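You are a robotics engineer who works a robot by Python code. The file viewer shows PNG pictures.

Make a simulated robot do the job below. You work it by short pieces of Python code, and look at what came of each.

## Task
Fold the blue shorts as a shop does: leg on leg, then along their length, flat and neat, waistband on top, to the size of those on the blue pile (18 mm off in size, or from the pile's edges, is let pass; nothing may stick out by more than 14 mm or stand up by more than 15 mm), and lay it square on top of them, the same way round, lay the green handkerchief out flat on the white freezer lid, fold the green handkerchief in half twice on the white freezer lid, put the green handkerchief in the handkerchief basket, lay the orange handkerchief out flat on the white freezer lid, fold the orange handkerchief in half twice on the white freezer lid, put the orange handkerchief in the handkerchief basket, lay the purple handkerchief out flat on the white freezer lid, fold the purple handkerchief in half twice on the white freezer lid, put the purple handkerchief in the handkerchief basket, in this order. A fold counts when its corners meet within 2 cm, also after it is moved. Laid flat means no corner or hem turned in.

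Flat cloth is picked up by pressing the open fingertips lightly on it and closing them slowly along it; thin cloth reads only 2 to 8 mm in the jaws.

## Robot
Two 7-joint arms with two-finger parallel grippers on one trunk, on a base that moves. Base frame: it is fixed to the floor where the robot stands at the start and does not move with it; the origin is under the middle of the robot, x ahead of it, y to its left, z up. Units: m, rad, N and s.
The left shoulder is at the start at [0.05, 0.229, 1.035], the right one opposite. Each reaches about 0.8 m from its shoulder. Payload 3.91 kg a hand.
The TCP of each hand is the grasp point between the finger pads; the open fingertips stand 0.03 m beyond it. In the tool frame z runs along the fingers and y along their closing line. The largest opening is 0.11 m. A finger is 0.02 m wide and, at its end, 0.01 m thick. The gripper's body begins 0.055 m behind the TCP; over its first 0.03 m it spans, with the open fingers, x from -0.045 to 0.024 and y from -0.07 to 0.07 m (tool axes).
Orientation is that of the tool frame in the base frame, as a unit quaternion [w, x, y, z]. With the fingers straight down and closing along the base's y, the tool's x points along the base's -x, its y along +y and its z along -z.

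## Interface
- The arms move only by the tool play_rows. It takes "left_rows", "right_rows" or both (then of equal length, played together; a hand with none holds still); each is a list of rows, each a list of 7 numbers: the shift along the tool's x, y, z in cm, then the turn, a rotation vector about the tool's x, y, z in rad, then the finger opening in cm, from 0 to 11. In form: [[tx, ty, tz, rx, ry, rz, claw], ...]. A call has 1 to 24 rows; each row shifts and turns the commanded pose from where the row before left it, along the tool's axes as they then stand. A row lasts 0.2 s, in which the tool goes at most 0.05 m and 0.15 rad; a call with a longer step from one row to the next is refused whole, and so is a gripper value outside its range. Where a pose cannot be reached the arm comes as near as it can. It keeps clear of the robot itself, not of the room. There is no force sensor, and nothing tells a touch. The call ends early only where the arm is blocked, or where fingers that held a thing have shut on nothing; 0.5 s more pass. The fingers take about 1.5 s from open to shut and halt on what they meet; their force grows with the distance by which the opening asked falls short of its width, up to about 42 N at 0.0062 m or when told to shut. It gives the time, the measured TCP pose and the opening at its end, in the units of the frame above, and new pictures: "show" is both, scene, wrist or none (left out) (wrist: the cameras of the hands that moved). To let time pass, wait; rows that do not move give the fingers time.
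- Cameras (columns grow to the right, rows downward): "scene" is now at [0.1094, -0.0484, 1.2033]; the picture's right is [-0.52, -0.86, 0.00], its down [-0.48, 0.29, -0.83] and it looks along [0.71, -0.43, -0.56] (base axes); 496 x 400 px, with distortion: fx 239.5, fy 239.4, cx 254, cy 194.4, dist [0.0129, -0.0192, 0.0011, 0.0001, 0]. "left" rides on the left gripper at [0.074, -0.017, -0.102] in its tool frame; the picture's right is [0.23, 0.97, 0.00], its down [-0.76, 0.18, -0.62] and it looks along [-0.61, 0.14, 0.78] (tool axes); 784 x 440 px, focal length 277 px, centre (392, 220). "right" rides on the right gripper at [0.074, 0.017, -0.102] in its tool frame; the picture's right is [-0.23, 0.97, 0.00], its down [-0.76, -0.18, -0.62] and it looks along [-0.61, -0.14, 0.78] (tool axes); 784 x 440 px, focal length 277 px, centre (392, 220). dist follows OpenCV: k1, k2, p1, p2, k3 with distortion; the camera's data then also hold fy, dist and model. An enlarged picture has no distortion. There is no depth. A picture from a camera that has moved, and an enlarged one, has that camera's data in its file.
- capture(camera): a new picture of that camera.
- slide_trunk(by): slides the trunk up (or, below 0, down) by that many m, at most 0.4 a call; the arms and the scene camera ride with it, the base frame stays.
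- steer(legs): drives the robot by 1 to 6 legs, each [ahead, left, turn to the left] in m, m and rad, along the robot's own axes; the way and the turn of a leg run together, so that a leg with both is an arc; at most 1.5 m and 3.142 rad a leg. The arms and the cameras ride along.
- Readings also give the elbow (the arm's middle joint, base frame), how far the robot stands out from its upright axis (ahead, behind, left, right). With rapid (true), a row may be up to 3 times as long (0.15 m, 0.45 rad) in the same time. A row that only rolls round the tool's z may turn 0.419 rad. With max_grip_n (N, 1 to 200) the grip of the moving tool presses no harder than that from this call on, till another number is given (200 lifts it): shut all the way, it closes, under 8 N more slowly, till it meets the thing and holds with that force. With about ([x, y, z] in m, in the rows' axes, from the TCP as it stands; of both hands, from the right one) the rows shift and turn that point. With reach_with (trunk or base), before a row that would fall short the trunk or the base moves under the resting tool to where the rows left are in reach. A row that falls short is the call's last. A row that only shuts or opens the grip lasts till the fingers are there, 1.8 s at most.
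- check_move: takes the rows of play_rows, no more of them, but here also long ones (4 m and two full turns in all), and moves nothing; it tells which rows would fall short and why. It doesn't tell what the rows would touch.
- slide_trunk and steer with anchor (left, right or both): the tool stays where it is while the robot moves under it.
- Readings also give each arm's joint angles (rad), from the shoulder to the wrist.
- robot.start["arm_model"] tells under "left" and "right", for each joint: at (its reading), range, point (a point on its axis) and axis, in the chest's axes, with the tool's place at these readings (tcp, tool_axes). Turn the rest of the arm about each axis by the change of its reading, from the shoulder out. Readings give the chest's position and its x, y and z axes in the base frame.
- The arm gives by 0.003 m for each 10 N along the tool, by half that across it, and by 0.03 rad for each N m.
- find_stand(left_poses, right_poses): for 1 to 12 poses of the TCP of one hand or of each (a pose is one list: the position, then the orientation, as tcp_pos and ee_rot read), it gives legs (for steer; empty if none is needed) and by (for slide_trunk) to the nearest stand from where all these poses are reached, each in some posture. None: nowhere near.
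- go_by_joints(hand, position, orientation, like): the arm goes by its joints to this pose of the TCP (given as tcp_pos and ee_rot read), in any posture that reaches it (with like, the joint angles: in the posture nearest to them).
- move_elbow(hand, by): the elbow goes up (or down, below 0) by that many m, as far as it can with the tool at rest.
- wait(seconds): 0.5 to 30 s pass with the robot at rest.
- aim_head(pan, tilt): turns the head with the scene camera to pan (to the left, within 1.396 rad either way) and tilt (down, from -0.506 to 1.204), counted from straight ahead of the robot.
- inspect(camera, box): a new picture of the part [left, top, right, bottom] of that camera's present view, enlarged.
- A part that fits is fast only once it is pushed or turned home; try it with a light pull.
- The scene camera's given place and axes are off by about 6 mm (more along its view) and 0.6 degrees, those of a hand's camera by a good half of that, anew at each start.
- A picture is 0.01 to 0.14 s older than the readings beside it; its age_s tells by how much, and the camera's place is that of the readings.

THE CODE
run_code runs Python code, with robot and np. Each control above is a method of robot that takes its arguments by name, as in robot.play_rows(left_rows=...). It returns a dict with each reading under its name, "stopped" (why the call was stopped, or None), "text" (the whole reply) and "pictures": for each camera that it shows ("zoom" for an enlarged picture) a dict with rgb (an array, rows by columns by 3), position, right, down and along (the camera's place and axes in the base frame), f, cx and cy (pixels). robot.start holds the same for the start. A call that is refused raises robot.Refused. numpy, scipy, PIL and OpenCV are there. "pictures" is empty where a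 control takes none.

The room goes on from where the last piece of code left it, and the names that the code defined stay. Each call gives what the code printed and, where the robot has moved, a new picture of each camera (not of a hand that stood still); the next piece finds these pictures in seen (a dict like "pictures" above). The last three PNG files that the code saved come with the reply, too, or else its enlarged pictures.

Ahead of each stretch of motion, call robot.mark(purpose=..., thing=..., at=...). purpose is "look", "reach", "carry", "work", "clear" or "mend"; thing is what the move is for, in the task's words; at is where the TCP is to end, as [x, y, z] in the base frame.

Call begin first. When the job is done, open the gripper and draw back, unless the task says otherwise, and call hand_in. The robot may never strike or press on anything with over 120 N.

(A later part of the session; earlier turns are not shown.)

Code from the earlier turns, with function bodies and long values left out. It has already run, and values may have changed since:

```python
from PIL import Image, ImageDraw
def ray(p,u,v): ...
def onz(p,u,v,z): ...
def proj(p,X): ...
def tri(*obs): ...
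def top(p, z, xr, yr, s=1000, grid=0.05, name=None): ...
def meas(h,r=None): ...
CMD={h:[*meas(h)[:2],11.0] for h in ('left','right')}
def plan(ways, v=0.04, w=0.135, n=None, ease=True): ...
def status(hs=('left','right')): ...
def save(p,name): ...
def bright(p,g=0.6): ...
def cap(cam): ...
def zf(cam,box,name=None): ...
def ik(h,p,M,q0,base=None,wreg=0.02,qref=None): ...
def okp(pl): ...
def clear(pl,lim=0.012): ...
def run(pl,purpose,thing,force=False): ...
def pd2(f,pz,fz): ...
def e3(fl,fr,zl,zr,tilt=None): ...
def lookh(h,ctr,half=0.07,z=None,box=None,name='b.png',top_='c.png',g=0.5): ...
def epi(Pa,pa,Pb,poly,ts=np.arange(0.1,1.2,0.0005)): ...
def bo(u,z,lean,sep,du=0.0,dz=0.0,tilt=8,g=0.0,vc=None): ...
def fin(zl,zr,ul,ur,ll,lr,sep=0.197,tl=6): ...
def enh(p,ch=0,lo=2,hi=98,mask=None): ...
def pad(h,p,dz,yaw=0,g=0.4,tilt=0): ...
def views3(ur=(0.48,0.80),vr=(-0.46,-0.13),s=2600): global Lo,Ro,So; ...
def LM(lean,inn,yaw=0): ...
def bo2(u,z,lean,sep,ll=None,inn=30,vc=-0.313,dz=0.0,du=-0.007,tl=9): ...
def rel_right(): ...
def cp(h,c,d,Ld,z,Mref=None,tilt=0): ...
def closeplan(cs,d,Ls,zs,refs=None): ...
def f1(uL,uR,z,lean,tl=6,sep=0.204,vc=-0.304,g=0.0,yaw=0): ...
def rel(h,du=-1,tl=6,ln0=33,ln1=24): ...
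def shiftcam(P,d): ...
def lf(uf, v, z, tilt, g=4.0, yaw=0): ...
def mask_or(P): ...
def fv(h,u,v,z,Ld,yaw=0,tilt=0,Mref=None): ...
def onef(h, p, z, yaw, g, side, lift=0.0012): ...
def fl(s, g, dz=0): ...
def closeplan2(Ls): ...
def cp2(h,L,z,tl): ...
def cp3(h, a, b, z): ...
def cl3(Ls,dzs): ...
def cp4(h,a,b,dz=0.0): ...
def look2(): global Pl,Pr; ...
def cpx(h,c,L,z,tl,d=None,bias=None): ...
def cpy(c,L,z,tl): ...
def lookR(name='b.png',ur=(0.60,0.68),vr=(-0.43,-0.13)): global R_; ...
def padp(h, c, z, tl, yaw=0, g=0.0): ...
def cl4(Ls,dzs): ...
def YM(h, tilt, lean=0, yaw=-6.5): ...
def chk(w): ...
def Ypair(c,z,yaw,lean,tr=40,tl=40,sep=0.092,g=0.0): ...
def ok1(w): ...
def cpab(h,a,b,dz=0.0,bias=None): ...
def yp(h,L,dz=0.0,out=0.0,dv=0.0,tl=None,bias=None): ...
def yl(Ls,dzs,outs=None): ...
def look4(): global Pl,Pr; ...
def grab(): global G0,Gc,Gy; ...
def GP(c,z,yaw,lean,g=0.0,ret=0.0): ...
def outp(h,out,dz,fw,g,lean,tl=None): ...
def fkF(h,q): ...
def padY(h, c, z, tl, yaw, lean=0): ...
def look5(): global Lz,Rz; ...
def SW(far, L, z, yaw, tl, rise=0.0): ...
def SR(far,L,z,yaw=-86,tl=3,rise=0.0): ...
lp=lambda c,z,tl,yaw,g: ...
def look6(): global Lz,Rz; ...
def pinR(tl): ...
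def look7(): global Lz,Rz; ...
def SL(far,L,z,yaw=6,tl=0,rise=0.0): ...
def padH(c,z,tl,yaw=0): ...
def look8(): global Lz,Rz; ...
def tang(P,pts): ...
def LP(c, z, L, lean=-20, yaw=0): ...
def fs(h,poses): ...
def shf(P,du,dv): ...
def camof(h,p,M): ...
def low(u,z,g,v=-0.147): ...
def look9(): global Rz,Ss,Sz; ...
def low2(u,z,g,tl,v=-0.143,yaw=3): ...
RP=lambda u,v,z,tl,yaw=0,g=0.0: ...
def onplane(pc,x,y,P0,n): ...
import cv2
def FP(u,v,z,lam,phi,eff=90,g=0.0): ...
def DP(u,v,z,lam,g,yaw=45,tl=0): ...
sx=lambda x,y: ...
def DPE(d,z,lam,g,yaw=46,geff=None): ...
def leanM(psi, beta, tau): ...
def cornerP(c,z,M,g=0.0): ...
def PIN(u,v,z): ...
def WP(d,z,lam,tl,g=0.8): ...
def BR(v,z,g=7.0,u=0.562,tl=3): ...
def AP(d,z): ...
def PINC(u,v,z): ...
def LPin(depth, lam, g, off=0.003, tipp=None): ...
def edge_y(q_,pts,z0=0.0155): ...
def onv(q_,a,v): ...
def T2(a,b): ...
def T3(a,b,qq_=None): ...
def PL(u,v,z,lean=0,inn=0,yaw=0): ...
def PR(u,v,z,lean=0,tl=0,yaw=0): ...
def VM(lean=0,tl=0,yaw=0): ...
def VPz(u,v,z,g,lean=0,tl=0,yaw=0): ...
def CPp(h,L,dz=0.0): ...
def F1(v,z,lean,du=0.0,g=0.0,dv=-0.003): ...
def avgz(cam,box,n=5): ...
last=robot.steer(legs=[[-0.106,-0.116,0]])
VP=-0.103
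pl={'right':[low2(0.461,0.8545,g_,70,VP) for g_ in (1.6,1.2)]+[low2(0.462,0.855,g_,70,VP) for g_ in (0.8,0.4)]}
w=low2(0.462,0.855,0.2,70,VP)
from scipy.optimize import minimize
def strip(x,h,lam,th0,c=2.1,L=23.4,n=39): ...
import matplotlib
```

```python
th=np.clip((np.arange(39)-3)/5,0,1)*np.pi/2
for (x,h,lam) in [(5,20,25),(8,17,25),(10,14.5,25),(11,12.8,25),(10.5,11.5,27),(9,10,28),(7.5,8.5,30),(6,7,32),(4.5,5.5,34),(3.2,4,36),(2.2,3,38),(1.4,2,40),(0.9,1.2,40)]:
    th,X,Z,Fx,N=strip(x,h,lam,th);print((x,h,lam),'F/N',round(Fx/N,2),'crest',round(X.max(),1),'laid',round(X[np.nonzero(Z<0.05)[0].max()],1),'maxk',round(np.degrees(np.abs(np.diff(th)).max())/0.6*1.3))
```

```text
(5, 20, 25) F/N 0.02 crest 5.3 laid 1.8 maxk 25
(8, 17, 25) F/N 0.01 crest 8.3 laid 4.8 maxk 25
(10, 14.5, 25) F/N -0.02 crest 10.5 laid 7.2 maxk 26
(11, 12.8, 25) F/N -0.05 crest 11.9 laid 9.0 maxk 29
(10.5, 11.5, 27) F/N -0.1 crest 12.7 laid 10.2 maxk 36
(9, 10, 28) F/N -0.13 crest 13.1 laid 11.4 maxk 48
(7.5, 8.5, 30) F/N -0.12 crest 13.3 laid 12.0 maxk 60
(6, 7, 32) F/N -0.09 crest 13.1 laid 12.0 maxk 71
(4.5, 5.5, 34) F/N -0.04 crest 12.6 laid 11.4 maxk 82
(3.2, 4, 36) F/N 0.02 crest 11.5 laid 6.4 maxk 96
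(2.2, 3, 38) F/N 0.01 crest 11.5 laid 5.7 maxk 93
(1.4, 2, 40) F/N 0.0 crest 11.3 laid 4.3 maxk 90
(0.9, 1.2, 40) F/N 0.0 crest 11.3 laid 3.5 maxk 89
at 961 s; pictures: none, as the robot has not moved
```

```python
for path in ([(5,20,25),(8,17,25),(9.8,14.8,25),(9.6,13,27),(8.4,11.4,29),(6.8,9.5,31),(5.2,7.5,33),(3.6,5.4,35),(2.3,3.4,38),(1.4,2,40)],
             [(5,20,25),(8,17,25),(9.2,15.2,25),(8.8,13.4,27),(7.4,11.8,29),(5.7,9.9,31),(4.1,7.9,33),(2.7,5.7,35),(1.7,3.6,38),(1.2,2,40)]):
  th=np.clip((np.arange(39)-3)/5,0,1)*np.pi/2
  for (x,h,lam) in path:
    th,X,Z,Fx,N=strip(x,h,lam,th);k=np.clip(np.diff(th),0,None);s=np.arange(1,39)*0.6
    print((x,h,lam),'F/N',round(Fx/N,2),'crest',round(X.max(),1),'s_k',round((s*k**3).sum()/(k**3).sum(),1),'maxk',round(np.degrees(k.max())/0.6*1.3))
  print()
```

```text
(5, 20, 25) F/N 0.02 crest 5.3 s_k 5.4 maxk 25
(8, 17, 25) F/N 0.01 crest 8.3 s_k 8.2 maxk 25
(9.8, 14.8, 25) F/N -0.02 crest 10.2 s_k 9.9 maxk 26
(9.6, 13, 27) F/N -0.1 crest 11.4 s_k 11.1 maxk 33
(8.4, 11.4, 29) F/N -0.13 crest 12.1 s_k 12.0 maxk 44
(6.8, 9.5, 31) F/N -0.13 crest 12.5 s_k 12.7 maxk 58
(5.2, 7.5, 33) F/N -0.09 crest 12.6 s_k 12.9 maxk 71
(3.6, 5.4, 35) F/N -0.03 crest 12.0 s_k 12.5 maxk 86
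(2.3, 3.4, 38) F/N 0.01 crest 11.3 s_k 12.0 maxk 92
(1.4, 2, 40) F/N 0.0 crest 11.3 s_k 12.0 maxk 90

(5, 20, 25) F/N 0.02 crest 5.3 s_k 5.4 maxk 25
(8, 17, 25) F/N 0.01 crest 8.3 s_k 8.2 maxk 25
(9.2, 15.2, 25) F/N -0.03 crest 9.7 s_k 9.5 maxk 27
(8.8, 13.4, 27) F/N -0.11 crest 10.9 s_k 10.6 maxk 35
(7.4, 11.8, 29) F/N -0.14 crest 11.5 s_k 11.5 maxk 46
(5.7, 9.9, 31) F/N -0.13 crest 11.9 s_k 12.1 maxk 60
(4.1, 7.9, 33) F/N -0.09 crest 11.8 s_k 12.2 maxk 73
(2.7, 5.7, 35) F/N -0.01 crest 11.1 s_k 11.8 maxk 88
(1.7, 3.6, 38) F/N 0.01 crest 11.0 s_k 11.6 maxk 93
(1.2, 2, 40) F/N 0.0 crest 11.2 s_k 11.9 maxk 89
at 961 s; pictures: none, as the robot has not moved
```

```python
status()
save(bright(cap('scene')),'a.png');save(bright(cap('left')),'b.png');save(bright(cap('right')),'c.png')
```

```text
left pos [ 0.5077 -0.1031  0.8856] err mm [-0.7 -0.1  2.3] rot err 0.005 gap 0.0508 q [1.471, 0.379, -1.913, 1.501, -1.471, 1.258, 1.101] elb [0.4113 0.1447 1.1861]
right pos [ 0.4345 -0.1035  0.8653] err mm [ 0.3  1.  -0.9] rot err 0.005 gap 0.002 q [1.316, -0.363, -2.454, 1.669, -2.836, 1.787, 0.93] elb [ 0.388  -0.2883  1.135 ]
base [ 0.0684 -0.1811] -0.007 chest z 1.2218 out [0.56, 0.3, 0.4, 0.3] t 960.6
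at 961 s; pictures: a.png, b.png, c.png
```

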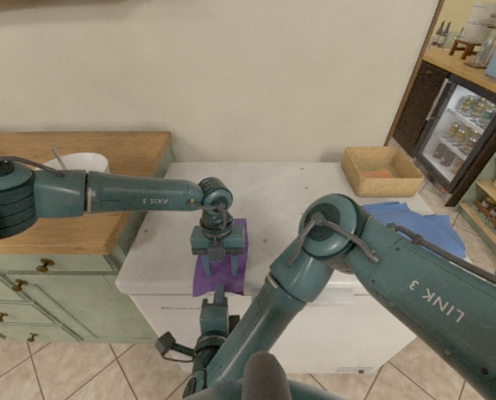

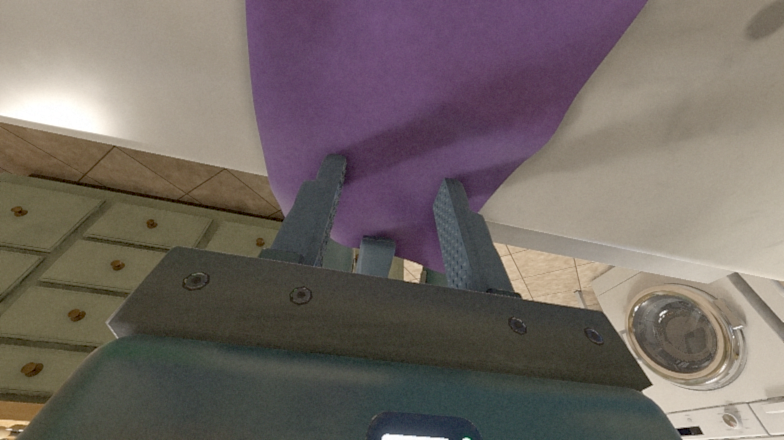

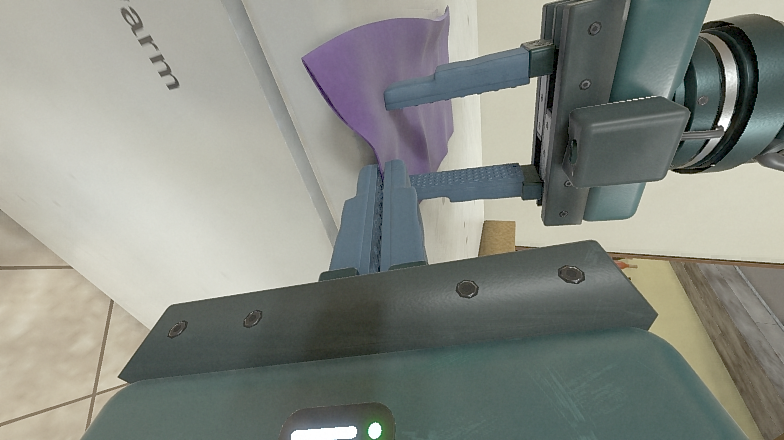

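```python
vh=-0.15;U=0.575
Lw=[LP((0.514,-0.102),0.880,0.061,-10),LP((0.535,-0.04),0.95,0.055,-4),LP((0.575,0.05),1.005,0.05,4),LP((0.59,0.085),1.02,0.045,8),LP((0.59,0.085),1.02,0.045,8),LP((0.59,0.085),1.02,0.045,8),LP((0.59,0.085),1.02,0.045,8)]
R0=tuple(CMD['right'])
Rw=[R0,RP(0.468,-0.103,0.865,68,3),RP(0.492,-0.104,0.91,56,4),RP(0.53,-0.11,0.98,42,10),RP(0.565,-0.125,1.05,30,28),RP(0.575,-0.155,1.10,25,60),RP(U,-0.19,1.105,22,90)]
pl=plan({'left':Lw,'right':Rw},v=0.035,w=0.12)
print(okp(pl),len(pl['left']),clear(pl))
sv={h:list(CMD[h]) for h in CMD}
path=[(5,20,25),(8,17,25),(9.2,15.2,25),(8.8,13.4,27),(7.4,11.8,29),(5.7,9.9,31),(4.1,7.9,33),(2.7,5.7,35),(1.7,3.6,38),(1.2,2,40)]
R2=[RP(U,vh+x/100,0.847+h/100,l,90) for x,h,l in path]
full={'right':list(pl['right'])+R2,'left':list(pl['left'])+[pl['left'][-1]]*len(R2)}
print(okp(full),clear(full))
q=np.array(last['right_joint angles'])
for p_ in Rw[1:]+R2:
    q,e1,e2,el=ik('right',p_[0],p_[1],q);print(np.round(q,2),round(e1,4),round(e2,3),np.round(el,2))
```

```text
ok 22 {'hands': 0.056}
ok {'hands': 0.027}
[ 1.36 -0.34 -2.41  1.71 -2.81  1.76  0.91] 0.0 0.0 [ 0.39 -0.3   1.15]
[ 1.55 -0.18 -2.2   1.85 -2.63  1.56  0.73] 0.0 0.0 [ 0.42 -0.34  1.2 ]
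[ 1.74  0.05 -1.97  1.88 -2.29  1.28  0.32] 0.0 0.0 [ 0.42 -0.41  1.27]
[ 1.8   0.25 -1.76  1.74 -1.85  1.13 -0.46] 0.0 0.0 [ 0.41 -0.47  1.29]
[ 1.74  0.38 -1.55  1.59 -1.49  1.22 -1.4 ] 0.0 0.0 [ 0.4  -0.51  1.27]
[ 1.68  0.41 -1.45  1.43 -1.3   1.42 -2.11] 0.0 0.0 [ 0.41 -0.51  1.26]
[ 1.58  0.2  -1.5   1.31 -1.38  1.25 -2.06] 0.0 0.0 [ 0.42 -0.45  1.23]
[ 1.53  0.11 -1.53  1.23 -1.42  1.2  -2.06] 0.0 0.0 [ 0.42 -0.42  1.21]
[ 1.5   0.07 -1.55  1.19 -1.44  1.18 -2.07] 0.0 0.0 [ 0.42 -0.41  1.2 ]
[ 1.46  0.1  -1.55  1.21 -1.45  1.12 -2.09] 0.0 0.0 [ 0.42 -0.42  1.19]
[ 1.42  0.16 -1.55  1.26 -1.46  1.08 -2.12] 0.0 0.0 [ 0.42 -0.44  1.18]
[ 1.37  0.22 -1.55  1.3  -1.46  1.03 -2.16] 0.0 0.0 [ 0.42 -0.46  1.16]
[ 1.32  0.28 -1.55  1.32 -1.46  0.98 -2.22] 0.0 0.0 [ 0.41 -0.48  1.15]
[ 1.26  0.32 -1.54  1.32 -1.45  0.94 -2.29] 0.0 0.0 [ 0.4  -0.49  1.13]
[ 1.19  0.36 -1.52  1.31 -1.42  0.89 -2.38] 0.0 0.0 [ 0.39 -0.5   1.11]
[ 1.14  0.37 -1.5   1.28 -1.4   0.86 -2.46] 0.0 0.0 [ 0.38 -0.5   1.1 ]
at 961 s; pictures: scene
```

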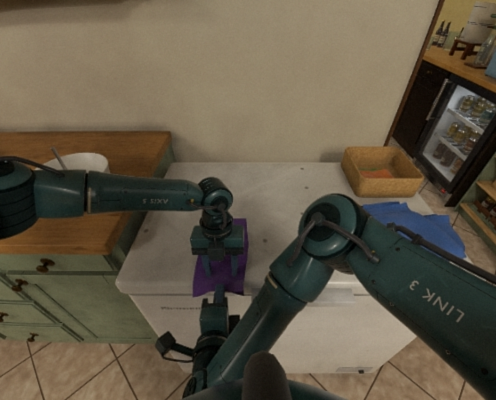

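```python
LW=LP((0.59,0.10),1.02,0.045,8)
Lw=[LP((0.514,-0.102),0.880,0.061,-10),LP((0.535,-0.04),0.95,0.055,-4),LP((0.575,0.06),1.005,0.05,4),LW,LW,LW,LW]
pl=plan({'left':Lw,'right':Rw},v=0.03,w=0.11)
run(pl,'work','purple handkerchief')
save(bright(cap('scene')),'a.png');save(bright(cap('left')),'b.png');save(bright(cap('right')),'c.png')
```

```text
ok 25 {'hands': 0.055}
left pos [0.5948 0.0999 1.0512] err mm [ 0.1 -0.1  0.2] rot err 0.003 gap 0.0348 q [1.791, 0.888, -1.826, 1.6, -1.524, 1.375, 0.705] elb [0.326 0.277 1.263]
right pos [ 0.5754 -0.2007  1.132 ] err mm [ 0.4  0.5 -0.8] rot err 0.006 gap 0.002 q [1.792, 0.41, -1.623, 1.429, -1.173, 1.309, -2.143] elb [ 0.4005 -0.5159  1.285 ]
base [ 0.0685 -0.1812] -0.007 chest z 1.2214 out [0.61, 0.3, 0.53, 0.4] t 966.5
at 967 s; pictures: scene, right, left, a.png, b.png, c.png
```

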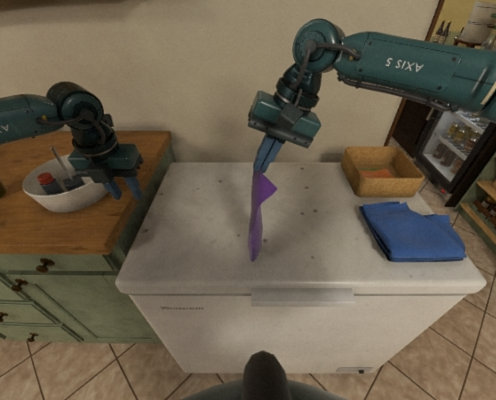

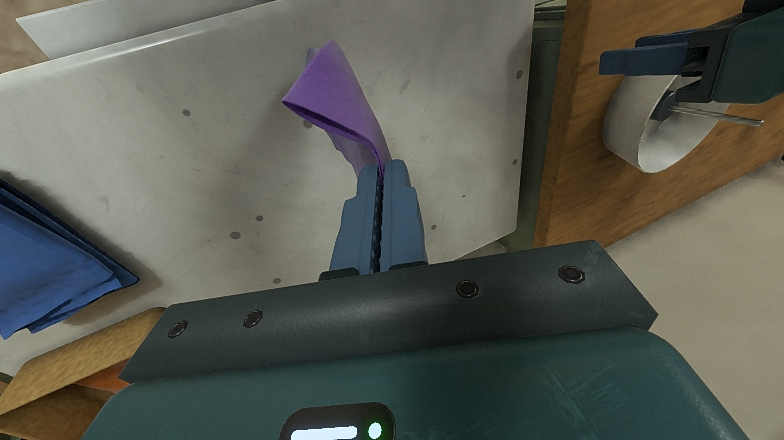

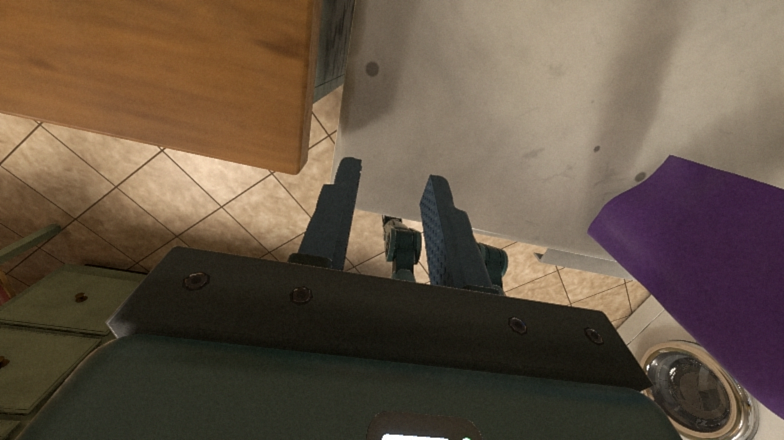

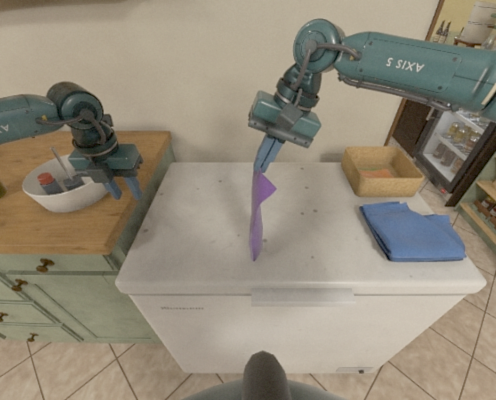

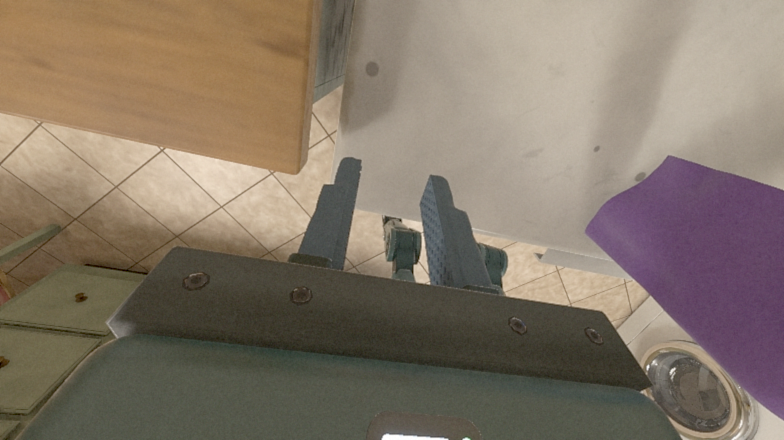

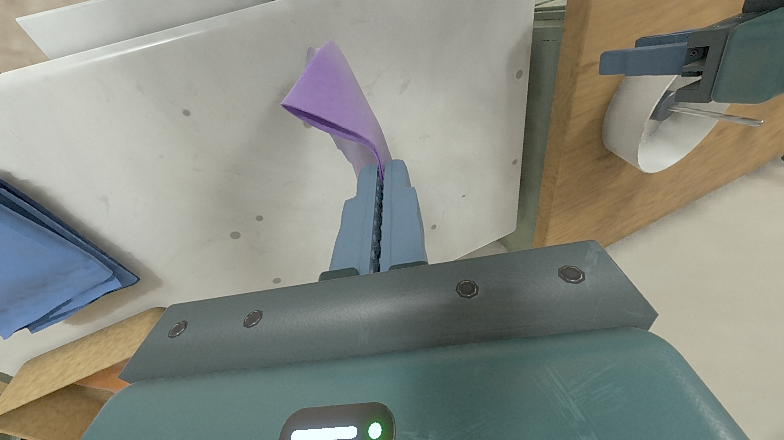

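```python
zS=zf('scene',[215,150,315,280]);save(bright(zS),'a.png')
zR=zf('right',[250,20,450,200]);save(bright(zR),'b.png')
zL=zf('left',[540,130,784,440]);save(bright(zL,0.5),'c.png')
print(zS['rgb'].shape,zR['rgb'].shape,zL['rgb'].shape)
```

```text
(394, 496, 3) (440, 784, 3) (440, 784, 3)
at 967 s; pictures: a.png, b.png, c.png
```

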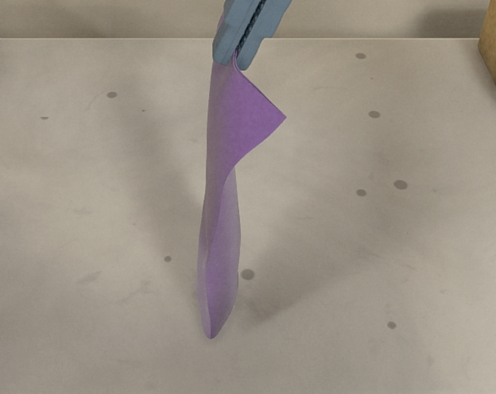

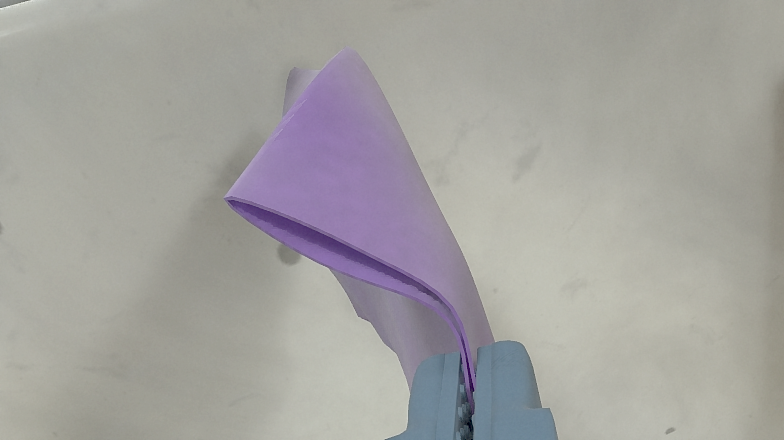

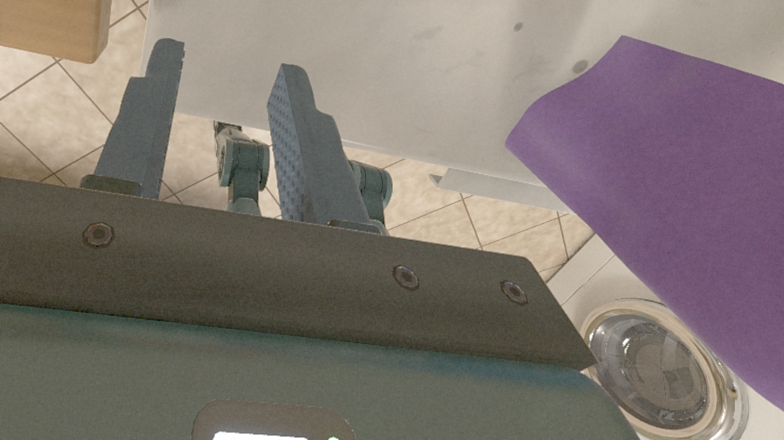

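```python
tips=CMD['right'][0]+0.03*CMD['right'][1][:,2];print(tips)
print('top near',tri((zR,226,199),(zS,286,118)))
zL2=shiftcam(zL,(0,0,-0.009))
print('tail near',tri((zL2,506,144),(zS,211,339)), tri((zL2,506,144),(zR,296,68)))
for v in (-0.17,-0.18,-0.19,-0.2): 
    X=onv(zL2,(622,37),v);print(v,X,proj(zS,X),proj(zR,X))
print('kink',tri((zR,347,48),(zS,232,168)))
```

```text
[ 0.575 -0.19   1.105]
top near (array([ 0.5263, -0.2245,  1.0927]), [0.0018, 0.0018])
tail near (array([ 0.5236, -0.1805,  0.8602]), [0.0014, 0.0014]) (array([ 0.5252, -0.176 ,  0.8655]), [0.0016, 0.0016])
-0.17 [ 0.6365 -0.17    0.8993] [[199.8066 204.2456]] [[403.1819 316.1057]]
-0.18 [ 0.6358 -0.18    0.8906] [[210.9364 211.4033]] [[380.6965 316.4015]]
-0.19 [ 0.6351 -0.19    0.8818] [[221.8894 218.4473]] [[358.8078 316.6895]]
-0.2 [ 0.6344 -0.2     0.8731] [[232.6697 225.3802]] [[337.4923 316.9699]]
kink (array([ 0.511 , -0.1906,  1.0661]), [0.0027, 0.0027])
at 967 s; pictures: none, as the robot has not moved
```

```python
pl=plan({'right':[RP(0.575,-0.168,1.092,23,88),RP(0.576,-0.135,1.072,24,87),RP(0.577,-0.10,1.05,25,86),RP(0.578,-0.072,1.022,25,86)]},v=0.018,w=0.1)
run(pl,'work','purple handkerchief')
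zS=zf('scene',[180,160,310,290]);save(bright(zS),'a.png')
zR=cap('right');save(bright(zR),'b.png')
zL=zf('left',[480,110,784,340]);save(bright(zL,0.5),'c.png')
```

```text
ok 9 {'hands': 0.053}
right pos [ 0.577  -0.0836  1.0474] err mm [-0.1  1.  -1.8] rot err 0.002 gap 0.002 q [1.637, 0.112, -1.677, 1.251, -1.3, 1.094, -1.997] elb [ 0.4251 -0.4255  1.2399]
base [ 0.0684 -0.1811] -0.007 chest z 1.2214 out [0.61, 0.3, 0.53, 0.31] t 969.8
at 970 s; pictures: scene, right, a.png, b.png, c.png
```

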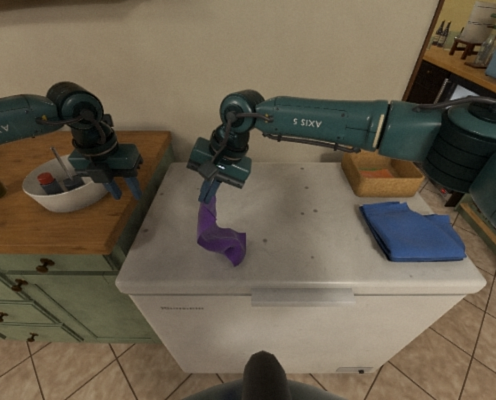

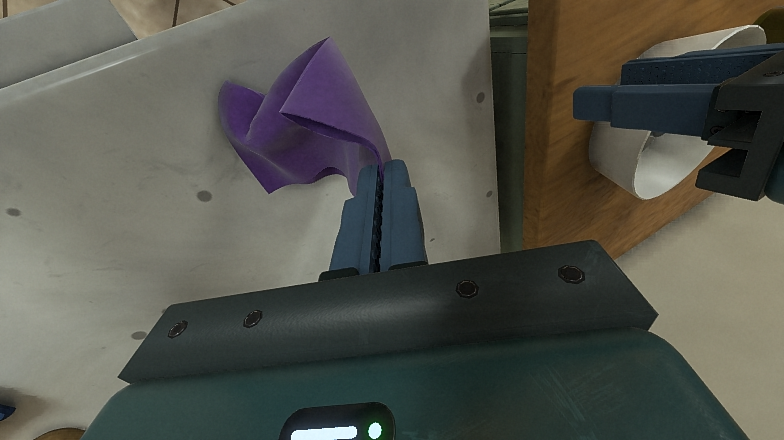

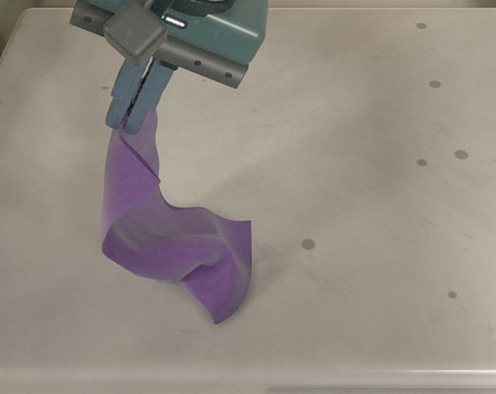

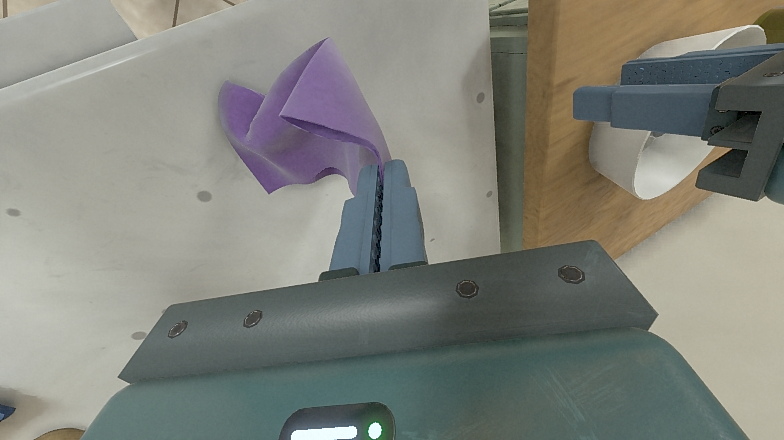

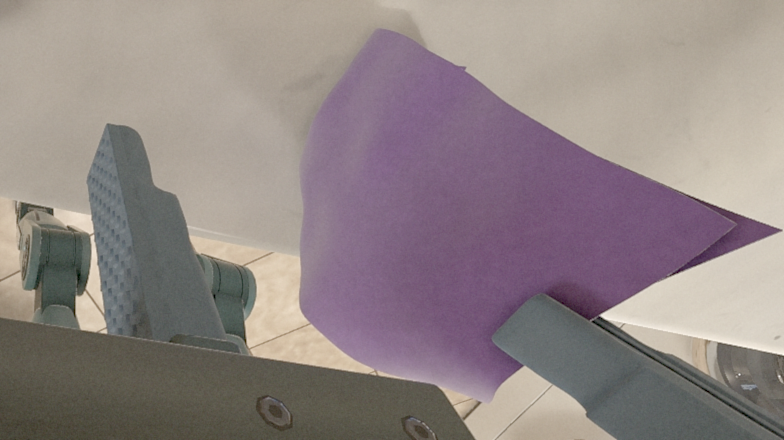

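```python
zR=avgz('right',[200,20,420,215],3);save(bright(zR),'b.png')
zS=avgz('scene',[185,195,265,275],5);im=cv2.resize(bright(zS)['rgb'],None,fx=2,fy=2,interpolation=cv2.INTER_CUBIC);Image.fromarray(im).save('a.png')
print(zS['rgb'].shape)
```

```text
(394, 496, 3)
at 970 s; pictures: b.png, a.png
```

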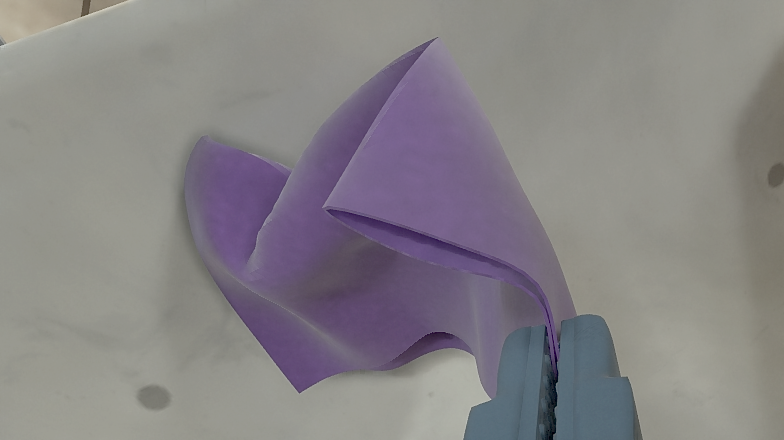

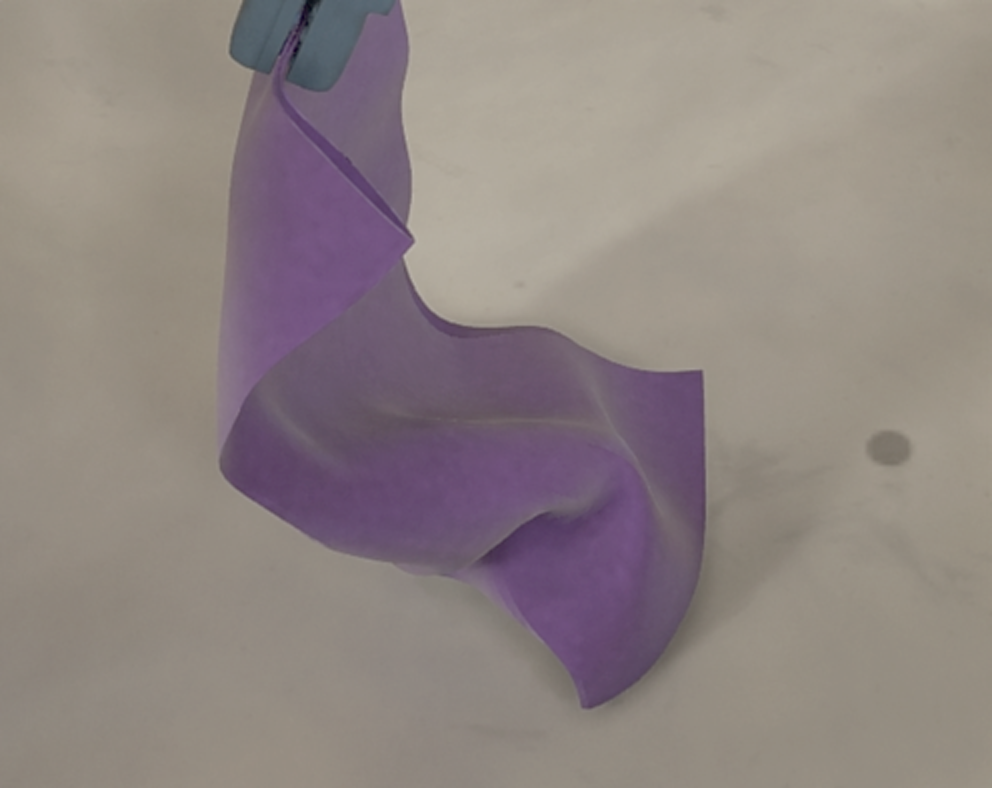

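```python
for n,a,b in [('near tail',(205,136),(587,708)),('far tail',(300,392),(703,371)),('flap',(326,209),(413,240)),('kink',(437,38),(225,460)),('hump',(245,275),(625,460)),('hem mid',(188,210),(685,600)),('far wave',(372,370),(550,330)),('far wave2',(437,332),(465,335)),('crease',(258,235),(545,515))]:
    print(n,tri((zR,*a),(zS,b[0]/2,b[1]/2)), onz(zR,*a,0.849))
```

```text
near tail (array([ 0.5229, -0.1315,  0.8367]), [0.0008, 0.0008]) [ 0.5219 -0.1296  0.849 ]
far tail (array([ 0.6371, -0.1593,  0.8332]), [0.0009, 0.0009]) [ 0.6299 -0.1557  0.849 ]
flap (array([ 0.5314, -0.1032,  1.0048]), [0.0004, 0.0004]) [ 0.5618 -0.103   0.849 ]
kink (array([ 0.515 , -0.0567,  0.9512]), [0.0012, 0.0012]) [ 0.521  -0.0313  0.849 ]
hump (array([ 0.5642, -0.1417,  0.8859]), [0.0009, 0.0009]) [ 0.5723 -0.1462  0.849 ]
hem mid (array([ 0.5431, -0.1537,  0.8525]), [0.0041, 0.0041]) [ 0.5421 -0.1503  0.849 ]
far wave (array([ 0.6288, -0.1189,  0.8635]), [0.0017, 0.0017]) [ 0.6361 -0.1213  0.849 ]
far wave2 (array([ 0.6312, -0.0885,  0.8563]), [0.0039, 0.0039]) [ 0.6333 -0.0843  0.849 ]
crease (array([ 0.5526, -0.1259,  0.8816]), [0.0038, 0.0038]) [ 0.5603 -0.1327  0.849 ]
at 970 s; pictures: none, as the robot has not moved
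```

```python
for v_,z_,l_ in [(-0.035,1.0,22),(-0.01,0.97,20),(0.01,0.95,18),(0.03,0.93,18),(0.05,0.92,18),(0.03,0.93,5)]:
    p_=RP(0.578,v_,z_,l_,86);LW2=LP((0.59,0.155),1.05,0.045,8)
    pl={'right':[p_],'left':[LW2]};print(v_,z_,l_,okp(pl),clear(pl))
```

```text
-0.035 1.0 22 ok {'hands': 0.069}
-0.01 0.97 20 ok {'hands': 0.053}
0.01 0.95 18 ok {'hands': 0.041}
0.03 0.93 18 ok {'hands': 0.048}
0.05 0.92 18 right hand would fall short: row 1 (row 1: joint 2 at its end (1 is at the shoulder); short by 0.018 m and 0.017 rad; no clear posture reaches the las {'hands': 0.033}
0.03 0.93 5 right hand would fall short: row 1 (row 1: joint 2 at its end (1 is at the shoulder); short by 0.035 m and 0.087 rad; no clear posture reaches the las {'hands': 0.013}
at 970 s; pictures: scene
```

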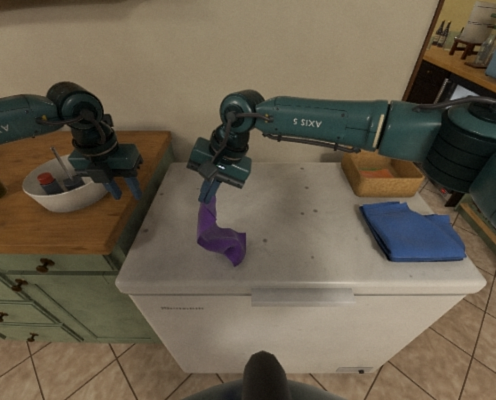

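```python
LW2=LP((0.59,0.15),1.04,0.045,8)
pl=plan({'right':[RP(0.578,-0.045,1.012,23,86),RP(0.578,-0.015,0.985,20,86)],'left':[LP((0.59,0.128),1.031,0.045,8),LW2]},v=0.015,w=0.1)
run(pl,'work','purple handkerchief')
def look3():
    global zR,zS,zL
    zR=avgz('right',[130,0,430,260],2);save(bright(zR),'b.png')
    zS=avgz('scene',[150,190,270,285],4);Image.fromarray(cv2.resize(bright(zS)['rgb'],None,fx=2,fy=2,interpolation=cv2.INTER_CUBIC)).save('a.png')
    zL=zf('left',[470,110,784,340]);save(bright(zL,0.5),'c.png')
look3()
```

```text
ok 5 {'hands': 0.045}
right pos [ 0.5777 -0.0241  1.0126] err mm [ 0.5  1.2 -0.6] rot err 0.002 gap 0.002 q [1.587, -0.15, -1.721, 0.956, -1.321, 1.14, -2.018] elb [ 0.419  -0.3443  1.2241]
left pos [0.5948 0.1496 1.0714] err mm [ 0.1 -0.4  0.4] rot err 0.003 gap 0.0348 q [1.838, 0.974, -1.833, 1.553, -1.496, 1.415, 0.569] elb [0.3041 0.2938 1.267 ]
base [ 0.0685 -0.1812] -0.007 chest z 1.222 out [0.61, 0.3, 0.54, 0.3] t 972.4
at 973 s; pictures: scene, right, left, b.png, a.png, c.png
```

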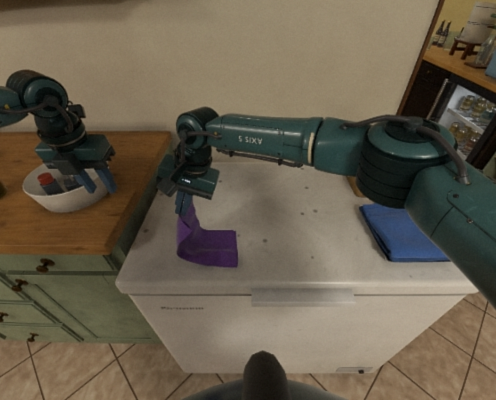

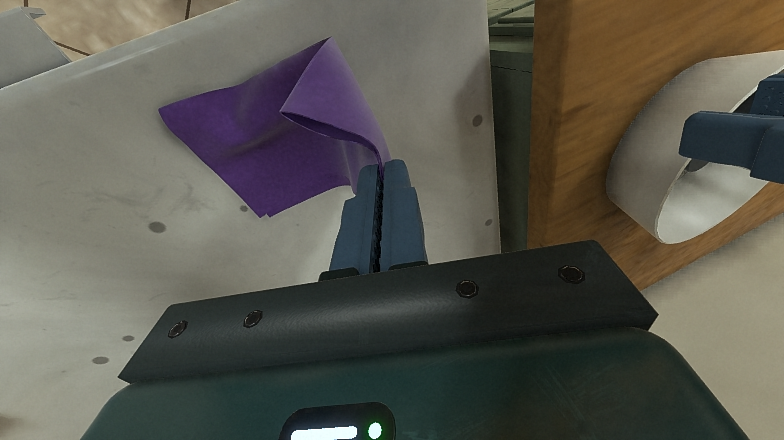

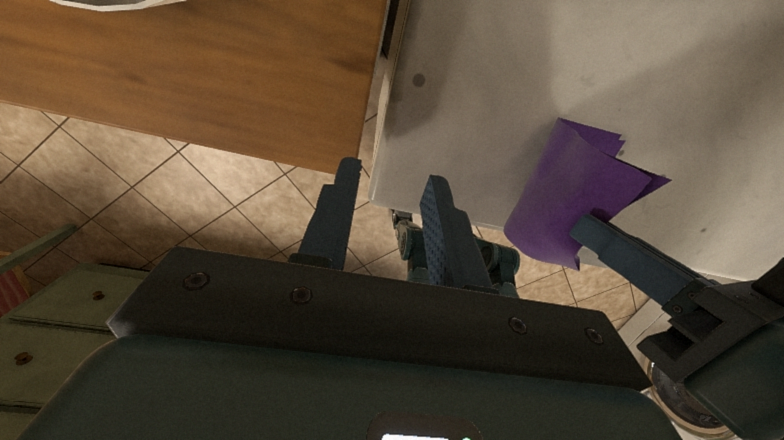

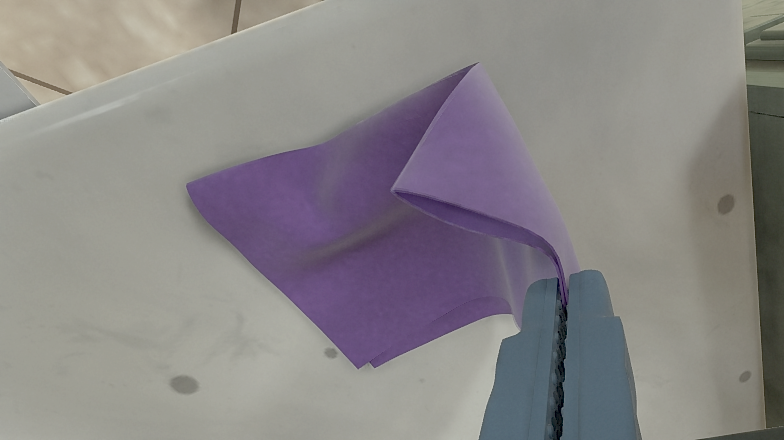

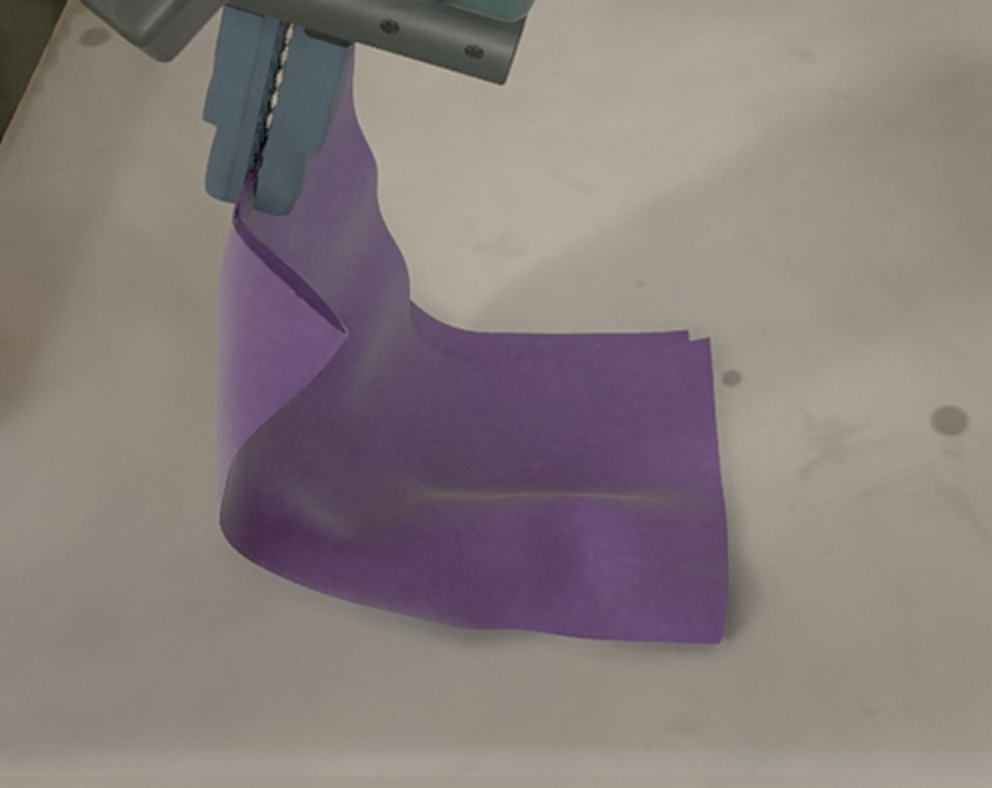

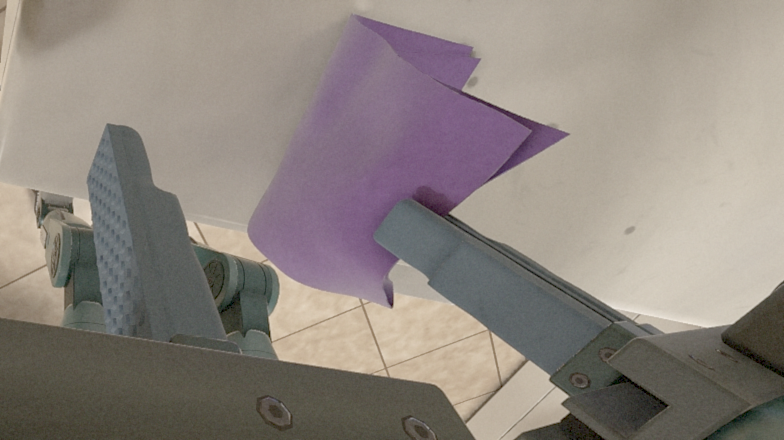

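```python
zL2=shiftcam(zL,(0,0,-0.009))
for n,a,b,c in [('near tail',(187,185),(720,642),None),('far inner',(358,368),(709,338),(480,58)),('far outer',(376,366),(688,331),(472,46)),('flap',(391,190),(346,331),(392,307)),('kink',(478,63),(222,520),None)]:
    print(n,tri((zR,*a),(zS,b[0]/2,b[1]/2)), onz(zR,*a,0.849), None if c is None else tri((zR,*a),(zL2,*c)))
tips=CMD['right'][0]+0.03*CMD['right'][1][:,2];print(tips)
for a in [(531,130),(569,134)]:
    for d in (0.045,0.05,0.055):
        o,dd=ray(zL2,*a);P0=tips+np.array([0,-0.003,0.008]);ts=np.linspace(0.1,0.35,2500);X=o+ts[:,None]*dd;e=np.abs(np.linalg.norm(X-P0,axis=1)-d)
        idx=[i for i in range(1,len(e)-1) if e[i]<e[i-1] and e[i]<=e[i+1]];print(a,d,[(X[i].round(3),round(e[i],4)) for i in idx])
```

```text
near tail (array([ 0.5207, -0.1404,  0.8396]), [0.0007, 0.0007]) [ 0.5206 -0.1374  0.849 ] None
far inner (array([ 0.6403, -0.1307,  0.8406]), [0.0003, 0.0003]) [ 0.6364 -0.128   0.849 ] (array([ 0.6352, -0.1273,  0.854 ]), [0.0014, 0.0014])
far outer (array([ 0.6464, -0.1226,  0.8368]), [0.0, 0.0]) [ 0.6402 -0.1187  0.849 ] (array([ 0.6402, -0.119 ,  0.8521]), [0.0018, 0.0018])
flap (array([ 0.5308, -0.047 ,  0.9739]), [0.0007, 0.0007]) [ 0.5545 -0.0595  0.849 ] (array([ 0.5296, -0.0467,  0.981 ]), [0.0003, 0.0003])
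kink (array([ 0.5157, -0.0039,  0.9104]), [0.0002, 0.0002]) [0.5191 0.0049 0.849 ] None
[ 0.578 -0.015  0.985]
(531, 130) 0.045 [(array([ 0.627, -0.03 ,  0.998]), np.float64(0.0054))]
(531, 130) 0.05 [(array([ 0.627, -0.03 ,  0.998]), np.float64(0.0004))]
(531, 130) 0.055 [(array([ 0.629, -0.014,  1.013]), np.float64(0.0)), (array([ 0.624, -0.046,  0.984]), np.float64(0.0))]
(569, 134) 0.045 [(array([ 0.63 , -0.036,  1.006]), np.float64(0.0111))]
(569, 134) 0.05 [(array([ 0.63 , -0.036,  1.006]), np.float64(0.0061))]
(569, 134) 0.055 [(array([ 0.63 , -0.036,  1.006]), np.float64(0.0011))]
at 973 s; pictures: none, as the robot has not moved
```

```python
for a in [(376,366),(440,337),(495,315),(358,368),(420,328),(187,185),(260,158),(320,145)]: print(a,onz(zR,*a,0.850))
top(bright(zR),0.85,(0.47,0.69),(-0.20,0.06),s=3000,grid=0.02,name='a.png');
```

```text
(376, 366) [ 0.6397 -0.1184  0.85  ]
(440, 337) [ 0.6399 -0.0767  0.85  ]
(495, 315) [ 0.6419 -0.0407  0.85  ]
(358, 368) [ 0.636  -0.1276  0.85  ]
(420, 328) [ 0.629 -0.084  0.85 ]
(187, 185) [ 0.5205 -0.137   0.85  ]
(260, 158) [ 0.5214 -0.1038  0.85  ]
(320, 145) [ 0.5254 -0.0779  0.85  ]
at 973 s; pictures: a.png
```

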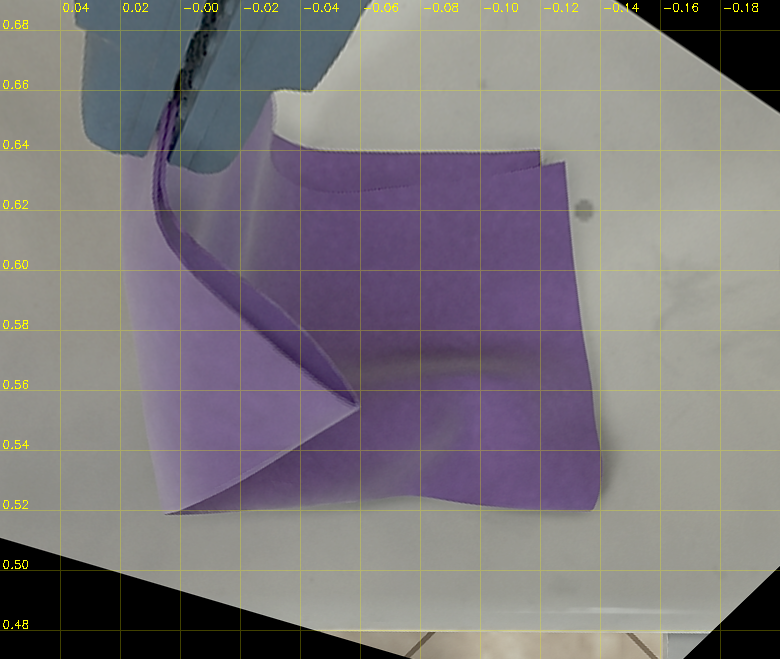

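```python
vh=-0.128
RB=lambda x,h,l,u=0.585,yaw=90,g=0.0:RP(u,vh+x/100,0.847+h/100,l,yaw,g)
pl=plan({'right':[RB(9.3,13.1,24,0.580,87),RB(7.3,11.7,28,0.583,88),RB(5.5,10.0,31,0.585,89),RB(4.0,8.3,33)],'left':[LP((0.59,0.135),1.03,0.045,8),LP((0.59,0.115),1.015,0.045,8),LP((0.59,0.095),1.0,0.045,8),LP((0.59,0.08),0.985,0.045,8)]},v=0.014,w=0.1)
run(pl,'work','purple handkerchief')
def look3(bR=(190,0,460,230),bS=(165,205,265,285),bL=(470,80,784,330)):
    global zR,zS,zL,zL2
    zR=avgz('right',bR,2);save(bright(zR),'b.png')
    zS=avgz('scene',bS,4);Image.fromarray(cv2.resize(bright(zS)['rgb'],None,fx=2,fy=2,interpolation=cv2.INTER_CUBIC)).save('a.png')
    zL=avgz('left',bL,2);save(bright(zL,0.5),'c.png');zL2=shiftcam(zL,(0,0,-0.009))
look3()
```

```text
ok 8 {'hands': 0.05}
right pos [ 0.5853 -0.1035  0.9547] err mm [ 0.3  0.8 -0.5] rot err 0.003 gap 0.002 q [1.421, 0.194, -1.696, 1.223, -1.3, 0.895, -2.255] elb [ 0.4191 -0.451   1.174 ]
left pos [0.5948 0.08   1.0158] err mm [ 0.1 -0.  -0.2] rot err 0.002 gap 0.0348 q [1.73, 0.843, -1.854, 1.607, -1.566, 1.304, 0.768] elb [0.3376 0.2671 1.252 ]
base [ 0.0685 -0.1812] -0.007 chest z 1.2222 out [0.61, 0.3, 0.52, 0.33] t 974.8
at 975 s; pictures: scene, right, left, b.png, a.png, c.png
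```

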